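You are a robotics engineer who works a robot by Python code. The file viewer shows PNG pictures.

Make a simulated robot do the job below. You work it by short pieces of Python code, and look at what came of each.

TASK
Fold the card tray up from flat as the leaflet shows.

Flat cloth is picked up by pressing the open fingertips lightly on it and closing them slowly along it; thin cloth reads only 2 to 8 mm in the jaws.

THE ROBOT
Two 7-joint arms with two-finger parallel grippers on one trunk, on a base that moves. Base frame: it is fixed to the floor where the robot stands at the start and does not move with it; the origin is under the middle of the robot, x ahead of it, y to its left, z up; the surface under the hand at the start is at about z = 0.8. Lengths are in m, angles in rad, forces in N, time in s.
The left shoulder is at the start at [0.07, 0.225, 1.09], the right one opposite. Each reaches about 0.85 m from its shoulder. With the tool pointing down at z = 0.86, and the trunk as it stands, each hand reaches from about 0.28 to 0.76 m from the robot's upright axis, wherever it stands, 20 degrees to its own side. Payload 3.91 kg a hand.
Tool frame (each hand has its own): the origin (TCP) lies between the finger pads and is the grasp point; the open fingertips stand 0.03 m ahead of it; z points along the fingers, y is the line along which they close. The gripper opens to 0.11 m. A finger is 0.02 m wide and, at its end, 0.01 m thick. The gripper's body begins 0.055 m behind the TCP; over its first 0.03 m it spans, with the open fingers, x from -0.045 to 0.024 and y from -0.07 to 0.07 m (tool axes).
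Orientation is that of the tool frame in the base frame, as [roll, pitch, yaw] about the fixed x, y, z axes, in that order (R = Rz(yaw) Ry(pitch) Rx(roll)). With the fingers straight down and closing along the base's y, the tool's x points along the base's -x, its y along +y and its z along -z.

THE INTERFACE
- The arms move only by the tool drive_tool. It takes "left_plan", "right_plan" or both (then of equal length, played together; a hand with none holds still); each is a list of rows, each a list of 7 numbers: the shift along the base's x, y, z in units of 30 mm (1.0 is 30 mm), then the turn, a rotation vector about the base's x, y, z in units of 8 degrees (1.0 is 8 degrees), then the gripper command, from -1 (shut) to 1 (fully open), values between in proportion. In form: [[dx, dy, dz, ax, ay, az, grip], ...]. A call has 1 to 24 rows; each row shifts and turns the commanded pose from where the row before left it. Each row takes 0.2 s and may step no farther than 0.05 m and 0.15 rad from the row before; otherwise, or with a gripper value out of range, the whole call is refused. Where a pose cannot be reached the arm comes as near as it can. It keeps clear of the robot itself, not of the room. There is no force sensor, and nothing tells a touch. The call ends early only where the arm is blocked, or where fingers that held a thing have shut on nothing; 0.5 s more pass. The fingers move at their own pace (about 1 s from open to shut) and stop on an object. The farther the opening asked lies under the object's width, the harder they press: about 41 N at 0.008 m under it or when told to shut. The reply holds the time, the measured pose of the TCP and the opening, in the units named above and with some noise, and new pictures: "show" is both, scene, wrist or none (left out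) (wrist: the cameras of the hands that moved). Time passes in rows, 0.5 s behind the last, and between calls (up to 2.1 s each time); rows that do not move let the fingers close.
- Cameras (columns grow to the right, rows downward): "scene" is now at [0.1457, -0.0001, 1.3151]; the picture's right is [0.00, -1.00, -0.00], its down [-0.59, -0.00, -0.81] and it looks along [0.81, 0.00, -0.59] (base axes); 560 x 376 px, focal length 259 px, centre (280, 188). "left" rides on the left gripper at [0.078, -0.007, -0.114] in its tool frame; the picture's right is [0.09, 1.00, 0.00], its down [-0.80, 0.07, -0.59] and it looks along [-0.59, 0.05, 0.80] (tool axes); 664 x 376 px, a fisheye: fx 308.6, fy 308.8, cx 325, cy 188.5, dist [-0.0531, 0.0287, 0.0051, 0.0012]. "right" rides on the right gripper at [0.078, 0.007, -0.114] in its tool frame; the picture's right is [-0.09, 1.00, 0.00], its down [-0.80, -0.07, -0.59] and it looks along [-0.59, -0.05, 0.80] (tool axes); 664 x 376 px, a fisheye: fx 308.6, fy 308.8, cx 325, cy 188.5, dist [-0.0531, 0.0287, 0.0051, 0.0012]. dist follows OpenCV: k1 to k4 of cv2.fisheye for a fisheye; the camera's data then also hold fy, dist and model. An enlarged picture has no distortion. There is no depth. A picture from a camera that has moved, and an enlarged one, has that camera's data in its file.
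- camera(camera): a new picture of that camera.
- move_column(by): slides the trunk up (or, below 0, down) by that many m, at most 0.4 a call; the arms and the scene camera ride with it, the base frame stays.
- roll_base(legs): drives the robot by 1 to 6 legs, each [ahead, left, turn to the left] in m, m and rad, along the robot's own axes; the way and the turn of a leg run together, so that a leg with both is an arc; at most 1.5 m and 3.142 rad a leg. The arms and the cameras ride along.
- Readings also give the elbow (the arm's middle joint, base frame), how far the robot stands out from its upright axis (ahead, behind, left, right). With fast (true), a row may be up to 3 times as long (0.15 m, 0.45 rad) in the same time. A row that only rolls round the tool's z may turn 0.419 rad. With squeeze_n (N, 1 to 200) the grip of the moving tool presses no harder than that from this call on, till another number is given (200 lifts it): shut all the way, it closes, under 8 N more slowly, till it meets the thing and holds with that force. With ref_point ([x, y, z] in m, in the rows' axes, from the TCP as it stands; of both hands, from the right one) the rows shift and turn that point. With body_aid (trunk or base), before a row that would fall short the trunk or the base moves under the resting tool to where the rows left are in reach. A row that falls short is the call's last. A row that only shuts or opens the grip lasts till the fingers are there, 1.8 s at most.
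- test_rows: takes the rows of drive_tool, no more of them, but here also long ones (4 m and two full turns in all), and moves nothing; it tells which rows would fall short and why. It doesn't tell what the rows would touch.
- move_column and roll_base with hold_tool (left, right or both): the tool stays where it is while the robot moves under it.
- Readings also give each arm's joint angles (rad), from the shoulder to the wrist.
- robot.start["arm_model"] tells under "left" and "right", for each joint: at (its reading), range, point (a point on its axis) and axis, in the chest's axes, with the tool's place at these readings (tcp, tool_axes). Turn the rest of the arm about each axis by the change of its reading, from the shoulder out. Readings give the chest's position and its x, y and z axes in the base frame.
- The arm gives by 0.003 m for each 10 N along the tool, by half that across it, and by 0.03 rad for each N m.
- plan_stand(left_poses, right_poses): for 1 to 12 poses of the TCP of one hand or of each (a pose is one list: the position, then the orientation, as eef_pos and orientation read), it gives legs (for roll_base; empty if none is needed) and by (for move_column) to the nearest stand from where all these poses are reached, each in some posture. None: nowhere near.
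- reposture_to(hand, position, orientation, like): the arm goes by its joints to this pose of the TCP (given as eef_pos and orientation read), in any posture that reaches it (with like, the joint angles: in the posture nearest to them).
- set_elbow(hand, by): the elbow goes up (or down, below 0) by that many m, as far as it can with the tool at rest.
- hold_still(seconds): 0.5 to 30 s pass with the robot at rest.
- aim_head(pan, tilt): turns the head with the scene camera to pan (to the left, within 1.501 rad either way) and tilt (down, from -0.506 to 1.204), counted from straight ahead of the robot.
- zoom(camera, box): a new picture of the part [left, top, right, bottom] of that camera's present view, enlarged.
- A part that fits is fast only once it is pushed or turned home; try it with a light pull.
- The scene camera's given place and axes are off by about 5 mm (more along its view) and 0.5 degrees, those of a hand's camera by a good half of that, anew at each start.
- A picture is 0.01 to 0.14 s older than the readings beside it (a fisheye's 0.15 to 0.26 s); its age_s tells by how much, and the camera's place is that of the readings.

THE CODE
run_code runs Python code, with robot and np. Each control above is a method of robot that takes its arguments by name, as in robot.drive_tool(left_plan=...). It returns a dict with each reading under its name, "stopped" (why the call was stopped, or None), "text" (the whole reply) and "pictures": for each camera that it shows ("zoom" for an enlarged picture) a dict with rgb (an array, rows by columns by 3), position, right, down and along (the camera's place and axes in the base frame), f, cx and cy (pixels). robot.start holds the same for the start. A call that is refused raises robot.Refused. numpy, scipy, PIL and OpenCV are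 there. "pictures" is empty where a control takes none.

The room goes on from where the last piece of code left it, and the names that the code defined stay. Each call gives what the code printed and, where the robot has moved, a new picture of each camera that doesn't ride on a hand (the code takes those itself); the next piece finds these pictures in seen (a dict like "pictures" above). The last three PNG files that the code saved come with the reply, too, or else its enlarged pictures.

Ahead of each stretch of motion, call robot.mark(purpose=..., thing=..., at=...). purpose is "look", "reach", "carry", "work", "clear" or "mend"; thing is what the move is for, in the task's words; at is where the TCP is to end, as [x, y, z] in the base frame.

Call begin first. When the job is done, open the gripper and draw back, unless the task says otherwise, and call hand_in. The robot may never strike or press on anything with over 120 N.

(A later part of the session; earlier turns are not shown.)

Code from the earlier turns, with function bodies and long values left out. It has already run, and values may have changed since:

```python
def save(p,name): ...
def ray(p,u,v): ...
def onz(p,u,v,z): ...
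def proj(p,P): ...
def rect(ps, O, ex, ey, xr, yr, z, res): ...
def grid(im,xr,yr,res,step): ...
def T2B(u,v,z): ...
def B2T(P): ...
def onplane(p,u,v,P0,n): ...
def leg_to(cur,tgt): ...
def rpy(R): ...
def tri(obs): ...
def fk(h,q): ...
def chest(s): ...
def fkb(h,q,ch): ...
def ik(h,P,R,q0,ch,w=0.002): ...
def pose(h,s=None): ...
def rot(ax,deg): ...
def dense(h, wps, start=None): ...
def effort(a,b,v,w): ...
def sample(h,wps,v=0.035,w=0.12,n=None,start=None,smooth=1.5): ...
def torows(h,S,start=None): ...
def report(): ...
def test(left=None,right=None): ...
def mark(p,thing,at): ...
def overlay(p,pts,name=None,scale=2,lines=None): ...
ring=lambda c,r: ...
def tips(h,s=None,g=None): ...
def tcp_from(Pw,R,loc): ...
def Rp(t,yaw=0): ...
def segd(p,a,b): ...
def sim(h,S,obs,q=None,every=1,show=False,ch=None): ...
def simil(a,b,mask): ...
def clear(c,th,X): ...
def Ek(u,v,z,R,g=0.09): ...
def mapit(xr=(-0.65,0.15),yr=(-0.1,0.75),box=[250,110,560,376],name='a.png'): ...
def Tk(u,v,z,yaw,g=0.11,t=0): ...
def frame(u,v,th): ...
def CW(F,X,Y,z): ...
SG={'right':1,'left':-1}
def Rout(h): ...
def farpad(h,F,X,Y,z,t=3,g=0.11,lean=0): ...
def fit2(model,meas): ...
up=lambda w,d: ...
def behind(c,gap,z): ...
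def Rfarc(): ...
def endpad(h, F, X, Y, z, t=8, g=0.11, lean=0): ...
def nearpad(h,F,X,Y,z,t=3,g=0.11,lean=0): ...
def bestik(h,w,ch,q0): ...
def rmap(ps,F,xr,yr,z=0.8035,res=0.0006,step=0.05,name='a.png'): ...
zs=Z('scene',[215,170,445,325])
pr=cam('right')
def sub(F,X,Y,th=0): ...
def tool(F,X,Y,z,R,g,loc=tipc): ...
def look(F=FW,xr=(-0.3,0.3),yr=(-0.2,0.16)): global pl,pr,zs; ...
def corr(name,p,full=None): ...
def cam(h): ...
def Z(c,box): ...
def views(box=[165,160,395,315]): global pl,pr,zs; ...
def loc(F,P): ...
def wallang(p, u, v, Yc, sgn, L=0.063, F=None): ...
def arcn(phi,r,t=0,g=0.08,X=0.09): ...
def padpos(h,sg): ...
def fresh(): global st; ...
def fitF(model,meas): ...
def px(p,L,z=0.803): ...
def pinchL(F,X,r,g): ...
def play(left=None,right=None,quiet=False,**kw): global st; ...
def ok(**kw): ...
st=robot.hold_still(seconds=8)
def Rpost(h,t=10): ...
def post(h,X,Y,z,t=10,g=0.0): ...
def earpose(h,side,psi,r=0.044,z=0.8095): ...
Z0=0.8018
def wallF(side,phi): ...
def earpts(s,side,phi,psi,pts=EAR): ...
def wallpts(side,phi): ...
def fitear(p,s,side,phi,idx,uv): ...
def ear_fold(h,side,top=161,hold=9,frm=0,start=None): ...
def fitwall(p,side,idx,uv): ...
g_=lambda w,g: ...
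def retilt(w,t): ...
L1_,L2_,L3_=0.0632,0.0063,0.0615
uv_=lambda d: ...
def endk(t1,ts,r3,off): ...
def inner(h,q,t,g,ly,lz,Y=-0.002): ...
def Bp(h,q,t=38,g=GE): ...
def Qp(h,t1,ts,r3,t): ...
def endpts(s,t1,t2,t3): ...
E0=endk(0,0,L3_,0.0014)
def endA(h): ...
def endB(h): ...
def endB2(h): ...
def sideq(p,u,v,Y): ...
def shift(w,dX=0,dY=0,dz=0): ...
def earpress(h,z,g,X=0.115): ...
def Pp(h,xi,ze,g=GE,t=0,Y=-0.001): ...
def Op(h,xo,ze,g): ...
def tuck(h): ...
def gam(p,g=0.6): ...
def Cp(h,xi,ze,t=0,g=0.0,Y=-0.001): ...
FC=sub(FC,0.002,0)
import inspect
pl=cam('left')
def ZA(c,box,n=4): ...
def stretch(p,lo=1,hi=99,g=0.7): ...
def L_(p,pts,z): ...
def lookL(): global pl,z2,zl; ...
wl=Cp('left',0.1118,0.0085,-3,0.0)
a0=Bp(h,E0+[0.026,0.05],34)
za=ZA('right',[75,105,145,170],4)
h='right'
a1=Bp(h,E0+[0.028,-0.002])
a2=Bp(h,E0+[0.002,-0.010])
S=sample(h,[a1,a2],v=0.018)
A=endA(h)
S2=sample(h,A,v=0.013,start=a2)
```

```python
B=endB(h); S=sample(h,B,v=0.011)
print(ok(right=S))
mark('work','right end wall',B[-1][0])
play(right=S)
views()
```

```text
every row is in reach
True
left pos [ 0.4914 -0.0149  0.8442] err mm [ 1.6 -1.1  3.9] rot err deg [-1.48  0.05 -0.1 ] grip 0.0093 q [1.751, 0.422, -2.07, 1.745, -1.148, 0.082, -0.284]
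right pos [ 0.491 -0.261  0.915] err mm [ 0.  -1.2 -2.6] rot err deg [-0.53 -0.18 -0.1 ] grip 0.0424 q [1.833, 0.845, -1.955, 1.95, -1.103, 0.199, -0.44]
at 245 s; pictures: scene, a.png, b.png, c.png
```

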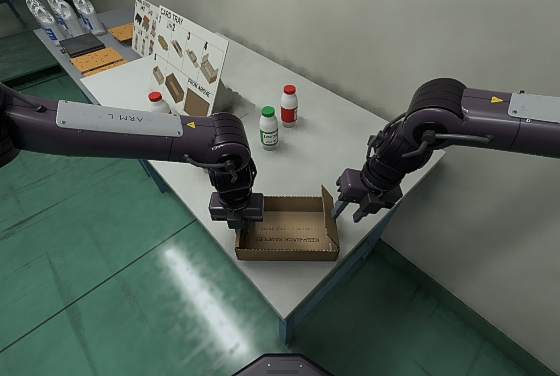

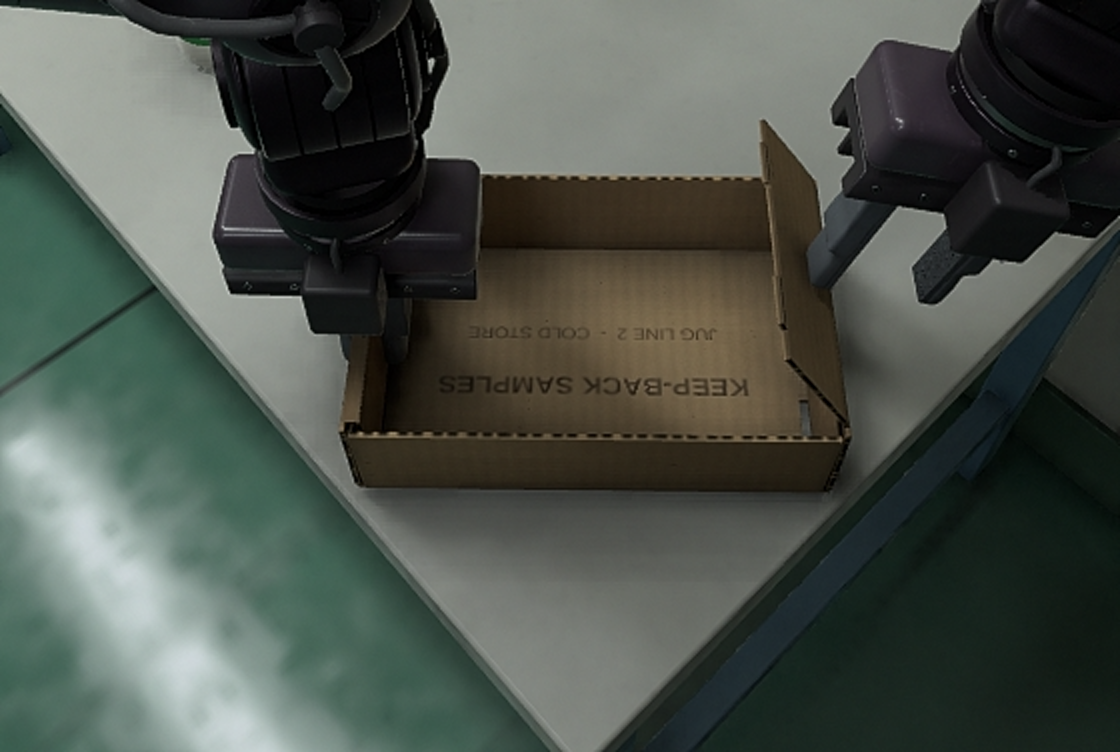

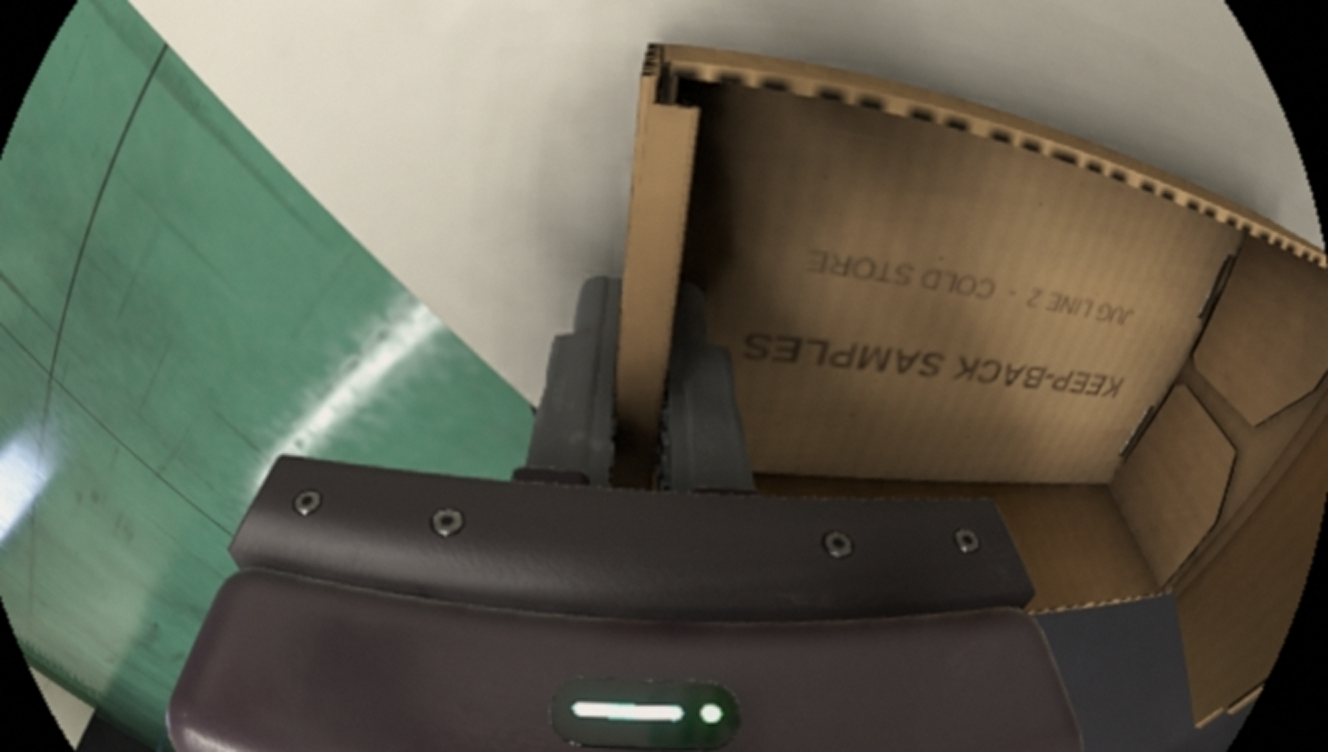

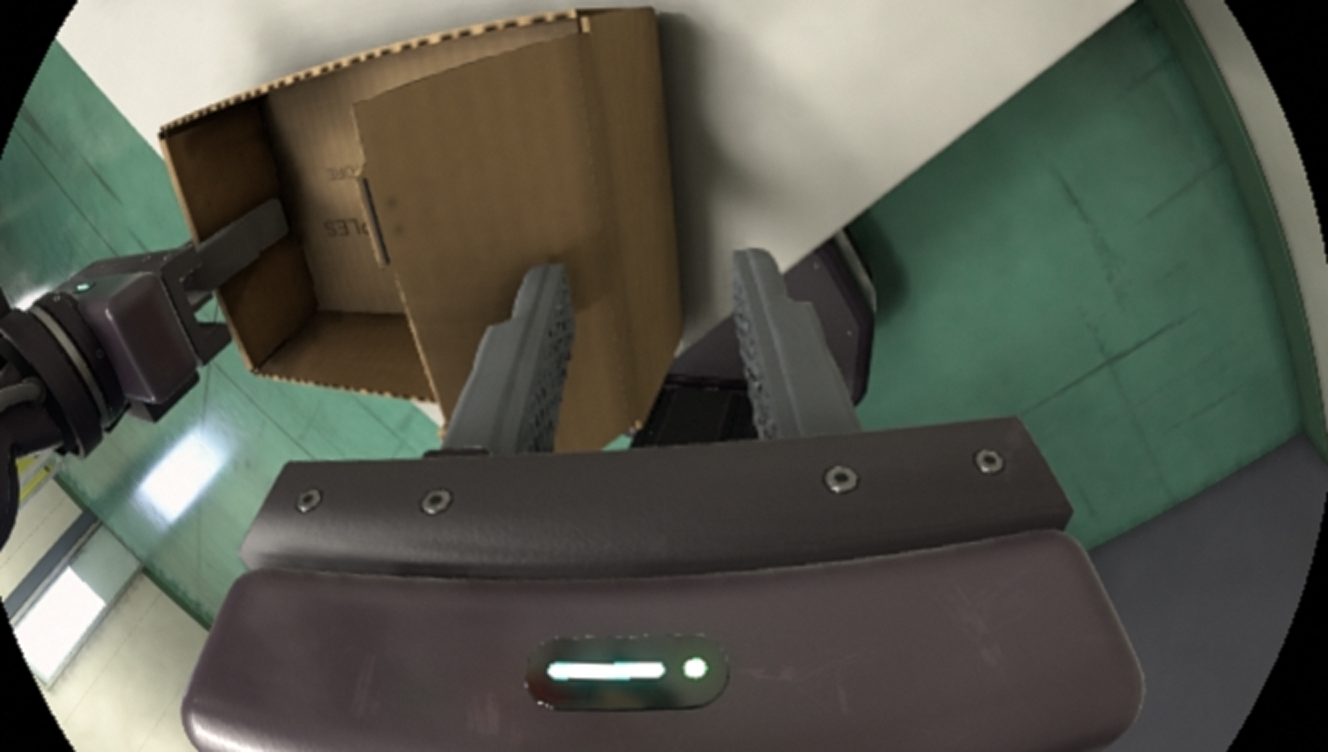

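```python
zr=ZA('scene',[305,225,355,265],2); overlay(stretch(zr,0.5,99),[],'a.png')
def ballq(h):
    P,R=pose(h); g=st[h+'_grip_width']; q=loc(FC,P+R@np.array([0,-SG[h]*(g/2+0.005),0.025])); return np.array([abs(q[0]),q[2]-Z0])
print('ball',ballq(h),'cmd',endk(88,35,0.030,0.0074))
print('near edge',sideq(zs,787,362,-0.0635),sideq(zs,845,424,-0.0635),sideq(zs,850,430,-0.0695))
print('far edge',sideq(zs,763,120,0.0645))
print('tri',loc(FC,tri([(zs,763/2,120/2),(pr,355/2,104/2)])) if False else '')
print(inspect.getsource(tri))
```

```text
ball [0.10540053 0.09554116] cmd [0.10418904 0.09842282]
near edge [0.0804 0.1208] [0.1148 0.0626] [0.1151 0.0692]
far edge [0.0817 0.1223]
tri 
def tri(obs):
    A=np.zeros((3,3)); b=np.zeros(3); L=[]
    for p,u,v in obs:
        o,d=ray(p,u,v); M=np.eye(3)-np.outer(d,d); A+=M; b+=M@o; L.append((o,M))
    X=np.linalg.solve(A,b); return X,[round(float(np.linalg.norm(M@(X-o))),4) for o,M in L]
at 245 s; pictures: a.png
```

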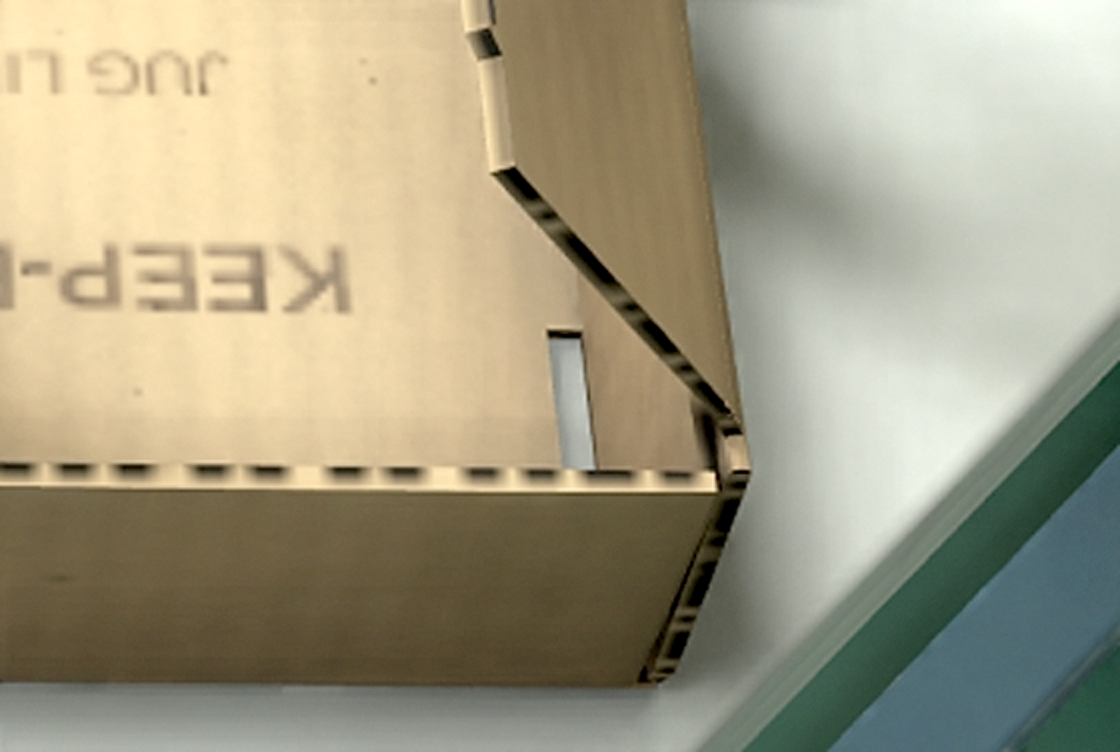

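```python
print('slot R', L_(zr,[(548,330),(581,331)],0.8032).round(1),'wall end',L_(zr,[(716,491)],0.8648).round(1))
FC_old=FC
FC=sub(FC,0.0012,0.0,0)
W=[Qp(h,89,50,0.0255,6),Qp(h,89,70,0.0245,0),Pp(h,0.0925,0.0695)]
W=[up(w,0.001) for w in W]
S=sample(h,W,v=0.007)
print(ok(right=S))
mark('work','right inner wall',W[-1][0])
play(right=S)
print(ballq(h),padpos(h,1),padpos(h,-1))
def lookR():
    global zr,pl,pr
    zr=ZA('scene',[290,205,380,265],1); overlay(stretch(zr,0.5,99),[],'a.png')
    pl=cam('left'); overlay(pl,[],'b.png'); pr=cam('right'); overlay(pr,[],'c.png')
lookR()
```

```text
slot R [[107.9 -21.8 803.2]
 [112.2 -21.9 803.2]] wall end [[112.6 -72.4 864.8]]
every row is in reach
True
left pos [ 0.4914 -0.0149  0.8442] err mm [ 1.6 -1.1  3.9] rot err deg [-1.65  0.04 -0.1 ] grip 0.0093 q [1.751, 0.419, -2.068, 1.742, -1.15, 0.084, -0.284]
right pos [ 0.4921 -0.2361  0.9019] err mm [ 0.3  2.6 -0.4] rot err deg [ 0.21 -0.11  0.18] grip 0.0427 q [1.855, 0.555, -1.997, 1.859, -1.239, 0.15, -0.284]
[0.08448784 0.07519488] [ 1.322e-01 -6.000e-04  8.718e-01] [ 8.95e-02 -7.00e-04  8.72e-01]
at 246 s; pictures: scene, a.png, b.png, c.png
```

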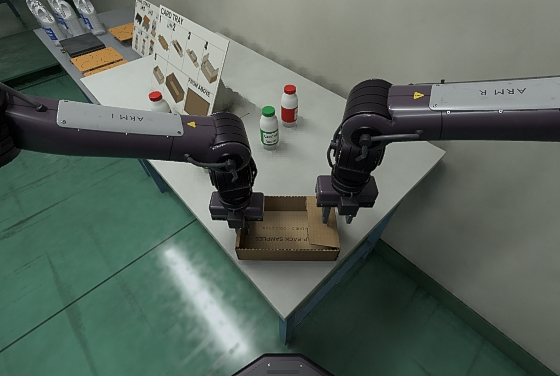

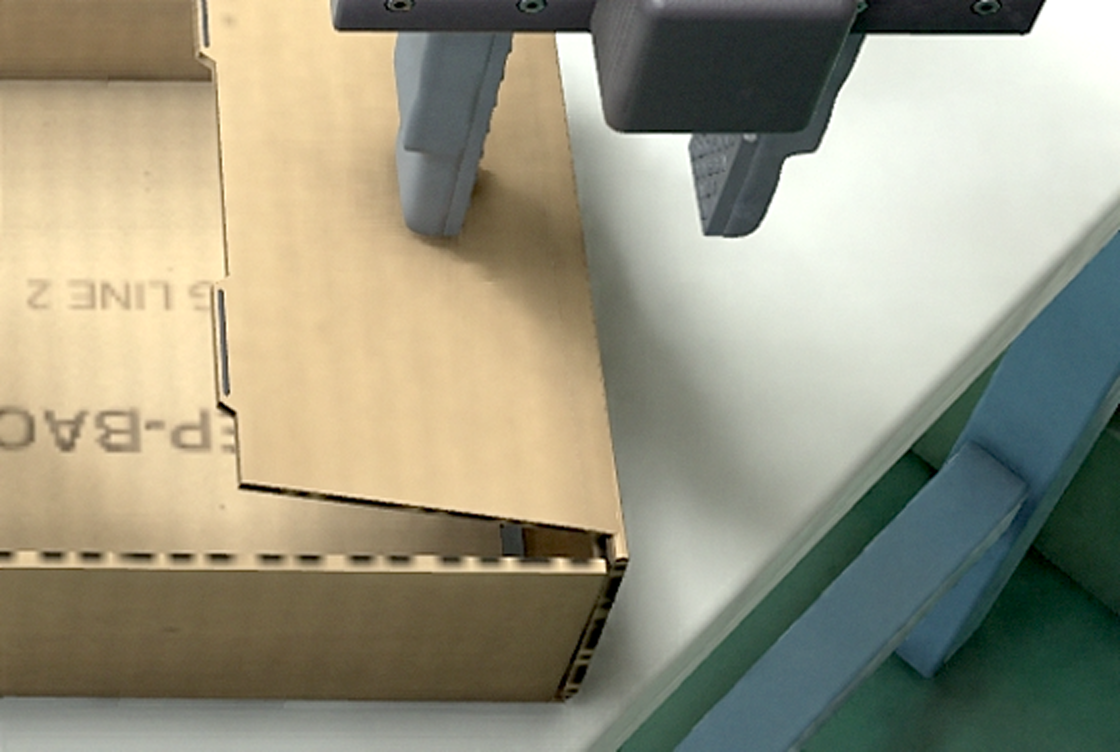

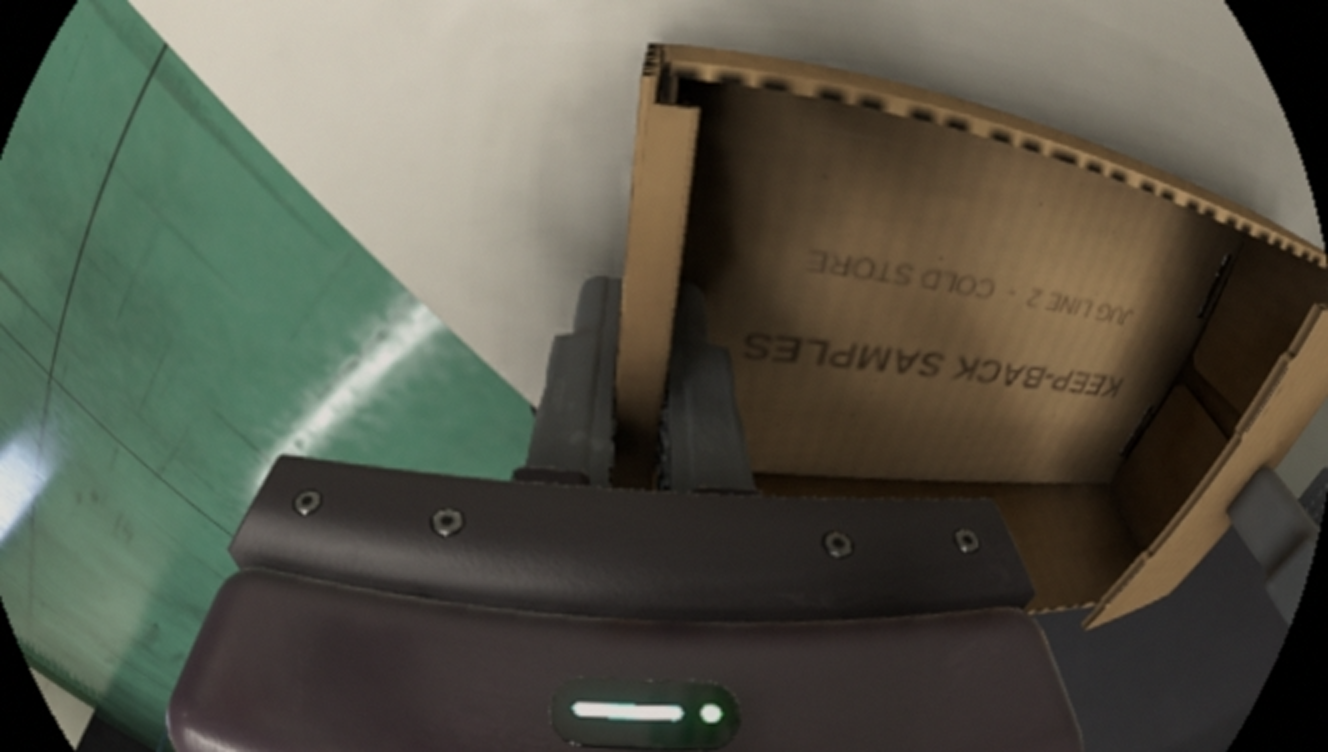

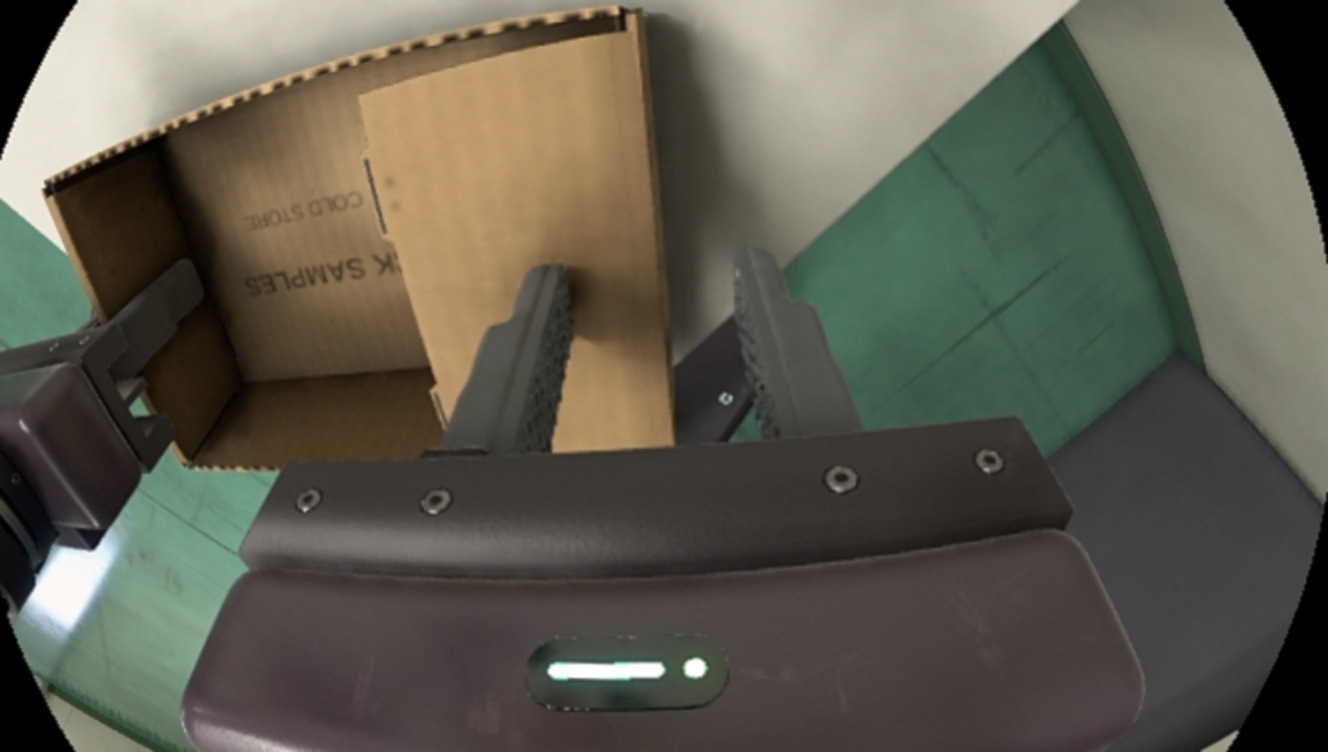

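```python
FC=sub(FC,0.0006,0.0,0)
W=[Pp(h,0.091,0.063,0.039),Pp(h,0.091,0.055,0.035),Pp(h,0.089,0.047,0.032),Pp(h,0.087,0.038,0.032)]
S=sample(h,W,v=0.006)
print(ok(right=S))
mark('work','right inner wall',W[-1][0])
play(right=S)
print(padpos(h,1),padpos(h,-1))
lookR()
```

```text
every row is in reach
True
left pos [ 0.4914 -0.0149  0.8442] err mm [ 1.6 -1.1  3.9] rot err deg [-1.65  0.04 -0.1 ] grip 0.0093 q [1.752, 0.419, -2.068, 1.744, -1.15, 0.084, -0.283]
right pos [ 0.4917 -0.2258  0.8696] err mm [-0.   3.  -0.2] rot err deg [0.43 0.06 0.3 ] grip 0.0333 q [1.78, 0.51, -2.016, 1.812, -1.19, 0.096, -0.284]
[ 0.1164 -0.0009  0.8395] [ 0.0831 -0.0011  0.8397]
at 248 s; pictures: scene, a.png, b.png, c.png
```

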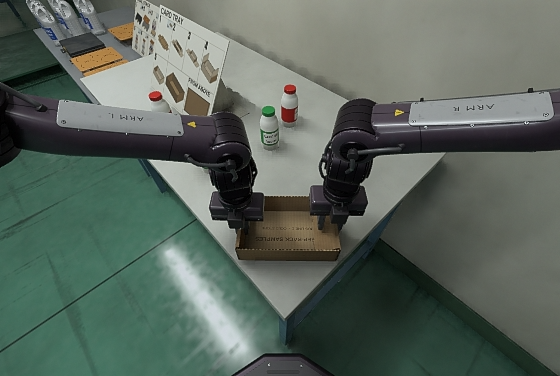

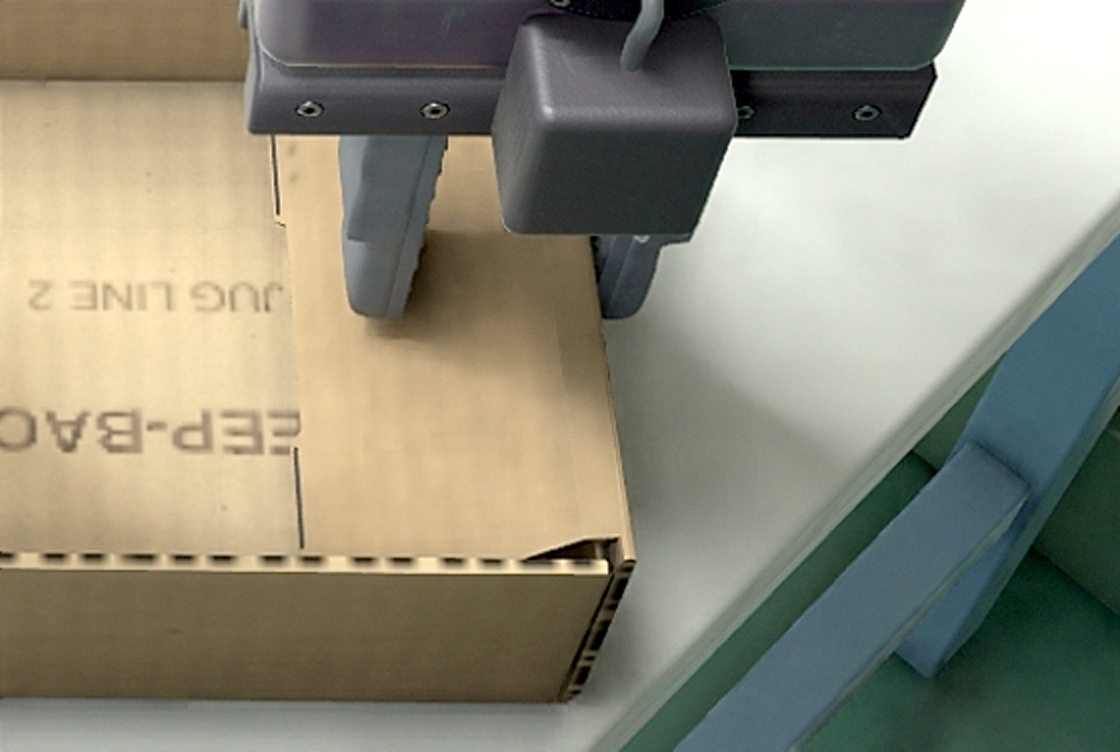

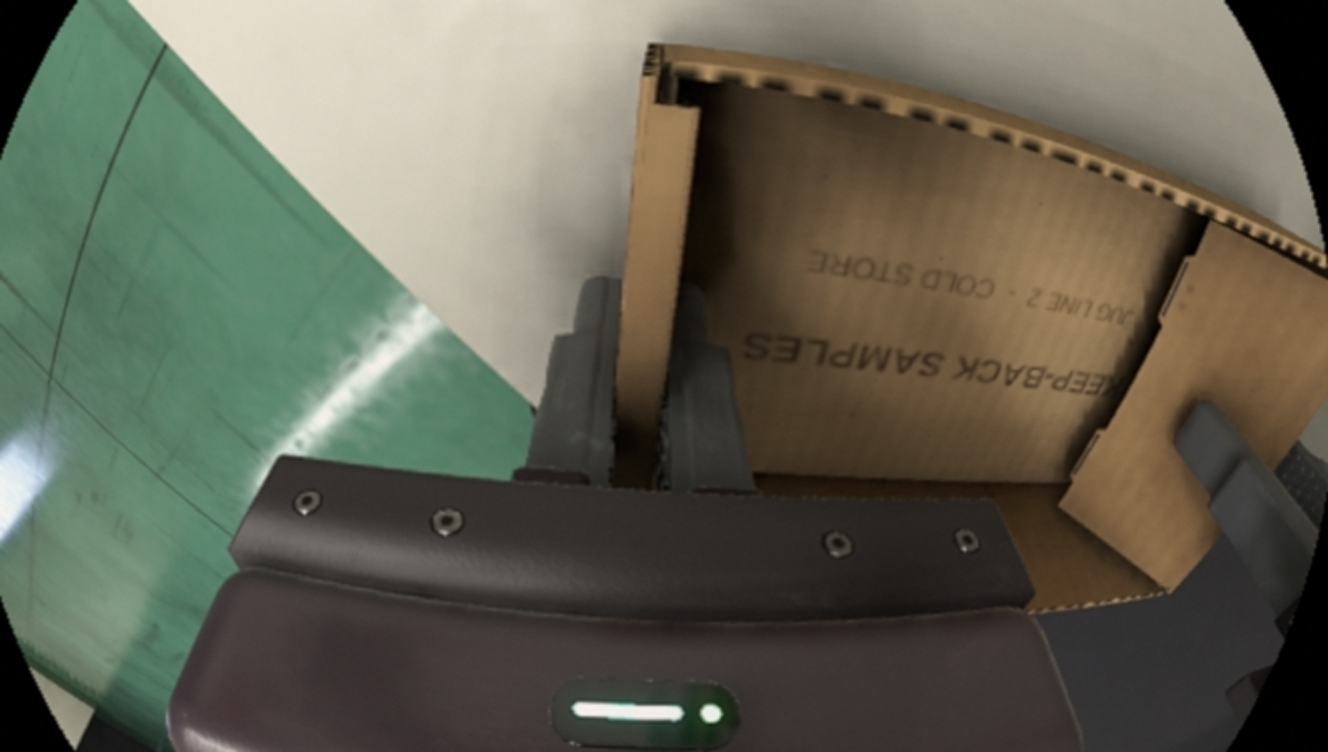

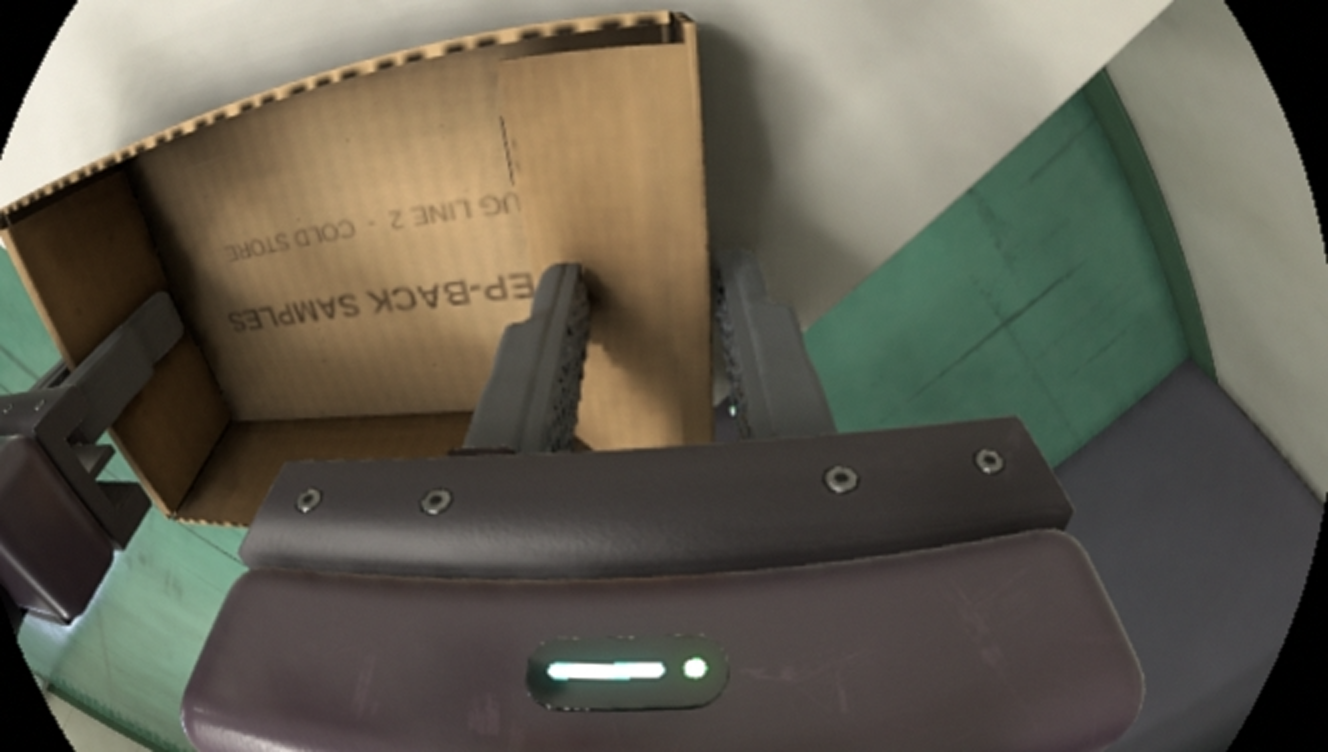

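```python
o=0.002
W1=[Op(h,0.117+o,0.020,0.032),Op(h,0.117+o,0.0068,0.031)]
S=sample(h,W1,v=0.007)
W2=[Cp(h,0.1030+o,0.007,0,0.027),Cp(h,0.1055+o,0.0075,0,0.022),Cp(h,0.1085+o,0.008,-1,0.017),Cp(h,0.1105+o,0.008,-2,0.015)]
S2=sample(h,W2,n=8,start=W1[-1],smooth=1)
print(ok(right=S+S2))
mark('work','right inner wall',W2[-1][0])
play(right=S+S2,squeeze_n=40)
print(padpos(h,1),padpos(h,-1))
def lookR():
    global zr,pl,pr
    zr=ZA('scene',[305,228,360,265],2); overlay(stretch(zr,0.5,99),[],'a.png')
    pl=ZA('left',[520,100,664,270],3); overlay(stretch(pl,0.5,99),[],'b.png'); pr=cam('right'); overlay(pr,[],'c.png')
lookR()
```

```text
every row is in reach
True
left pos [ 0.4906 -0.0165  0.8452] err mm [ 0.8 -2.7  4.9] rot err deg [-1.65  0.04 -0.1 ] grip 0.0093 q [1.751, 0.417, -2.068, 1.744, -1.15, 0.084, -0.283]
right pos [ 0.4917 -0.2318  0.8395] err mm [-0.1  5.4 -0.3] rot err deg [1.33 0.13 0.07] grip 0.0162 q [1.723, 0.497, -2.049, 1.775, -1.159, 0.047, -0.305]
[ 0.1145 -0.0011  0.8096] [ 0.0983 -0.0011  0.8094]
at 252 s; pictures: scene, a.png, b.png, c.png
```

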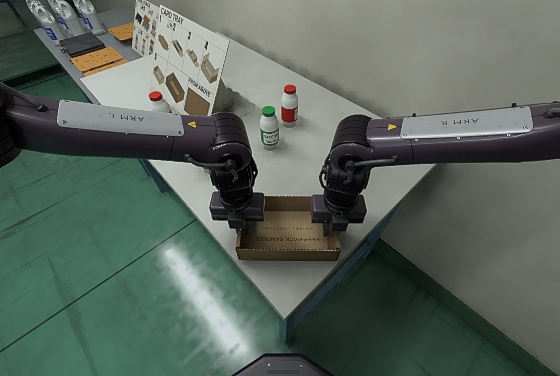

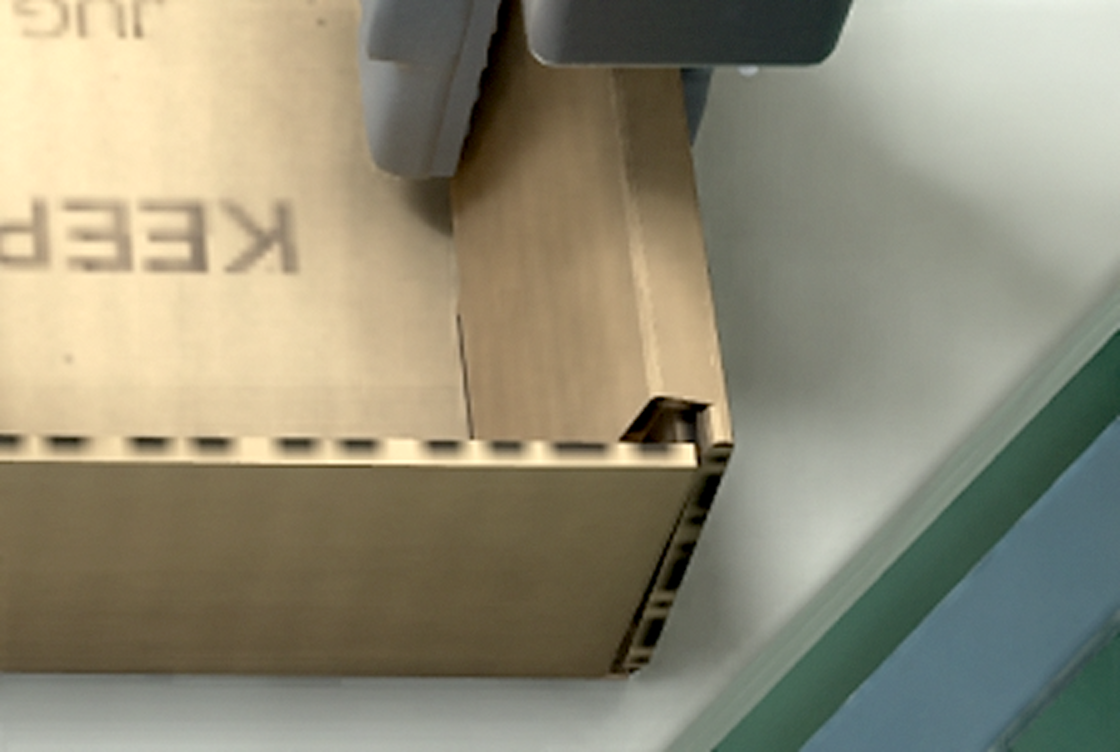

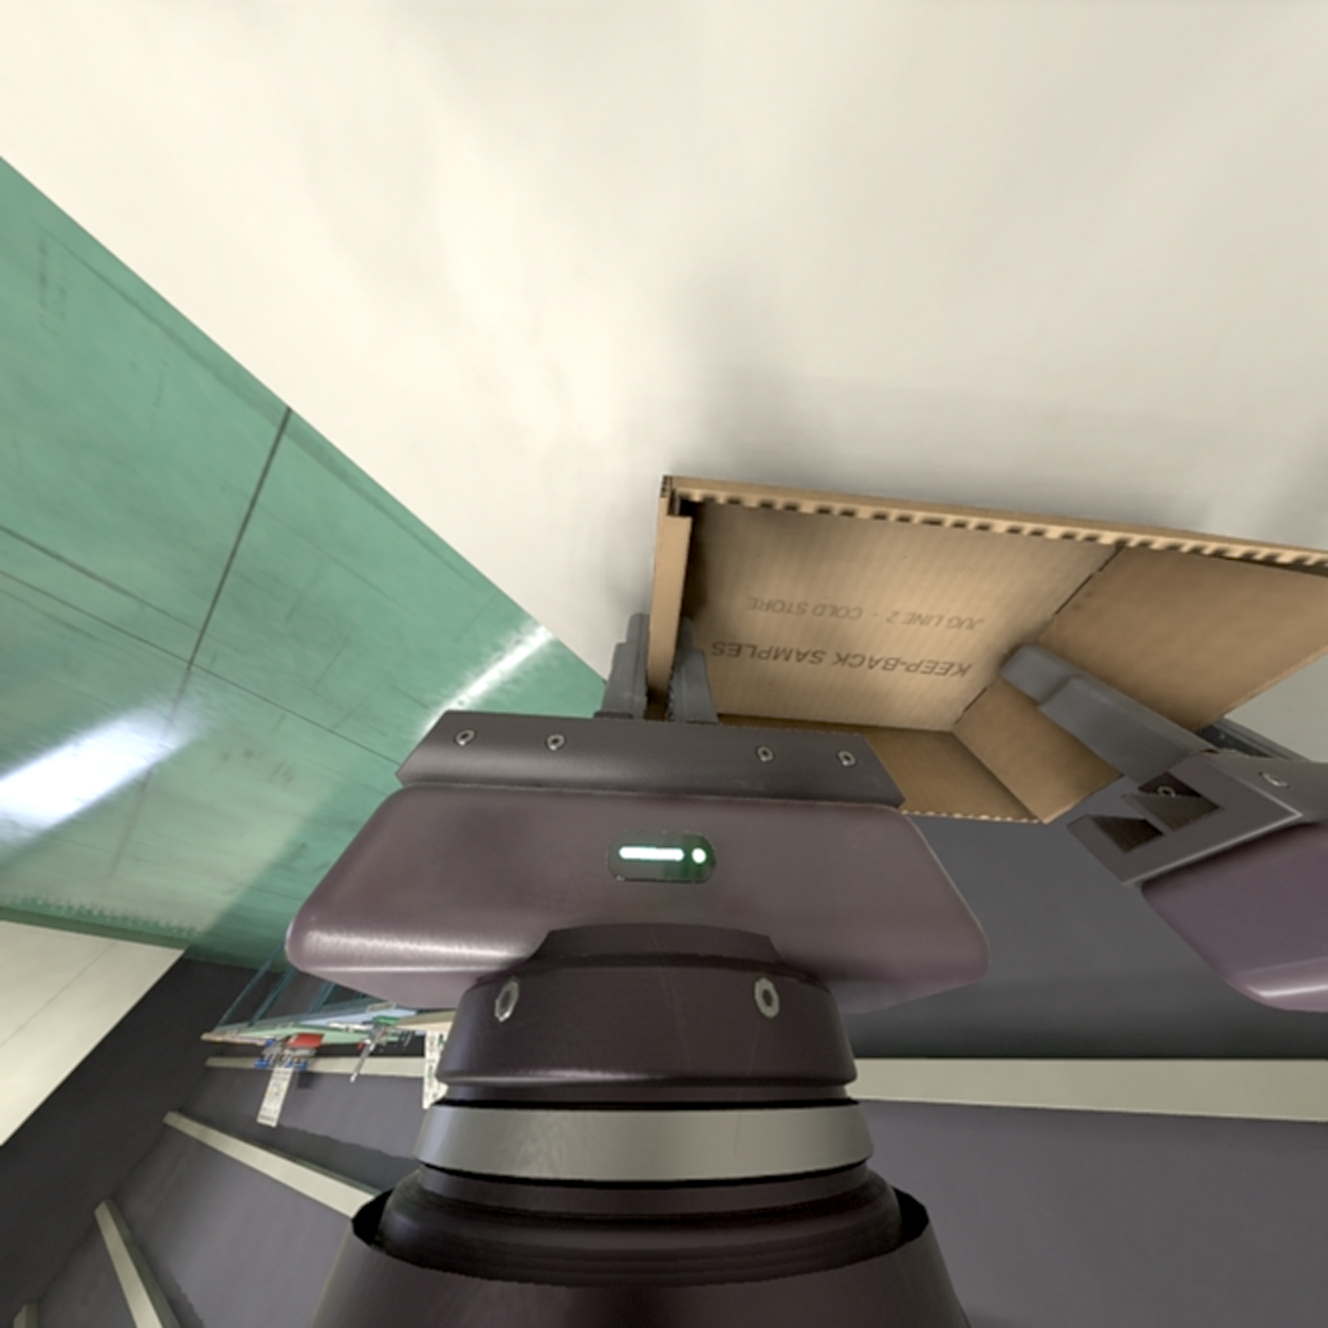

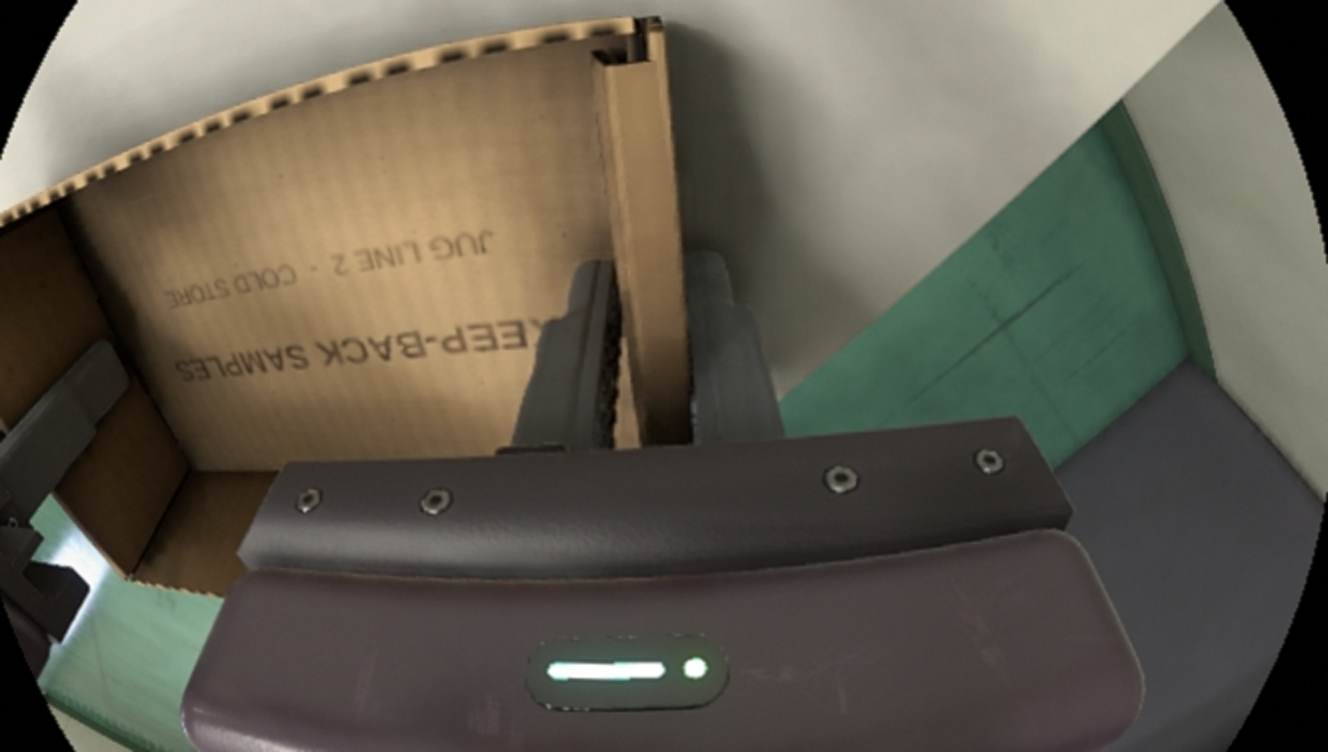

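```python
W3=[Cp(h,0.1125,0.009,-2.5,0.0),Cp(h,0.1130,0.0105,-3,0.0)]
S=sample(h,W3,n=5,smooth=1)
for s_ in S: s_[2]=0.0
mark('work','right inner wall, out against the ears',W3[-1][0])
play(right=S+[S[-1]]*2,squeeze_n=25)
print(padpos(h,1),padpos(h,-1))
def lookR():
    global zr,pl,pr
    zr=ZA('scene',[305,228,360,265],2); overlay(stretch(zr,0.5,99),[],'a.png')
    pl=ZA('left',[530,115,630,245],3); overlay(stretch(pl,0.5,99),[],'b.png')
    pr=ZA('right',[25,105,105,235],3); overlay(stretch(pr,0.5,99),[],'c.png')
lookR()
```

```text
left pos [ 0.4905 -0.0162  0.8452] err mm [ 0.7 -2.4  4.9] rot err deg [-1.71  0.04 -0.1 ] grip 0.0093 q [1.752, 0.422, -2.068, 1.747, -1.148, 0.082, -0.283]
right pos [ 0.4924 -0.2348  0.839 ] err mm [ 0.6  2.4 -3.3] rot err deg [1.82 0.25 0.01] grip 0.009 q [1.724, 0.499, -2.049, 1.777, -1.168, 0.045, -0.304]
[ 1.141e-01 -5.000e-04  8.091e-01] [ 1.051e-01 -5.000e-04  8.089e-01]
at 254 s; pictures: scene, a.png, b.png, c.png
```

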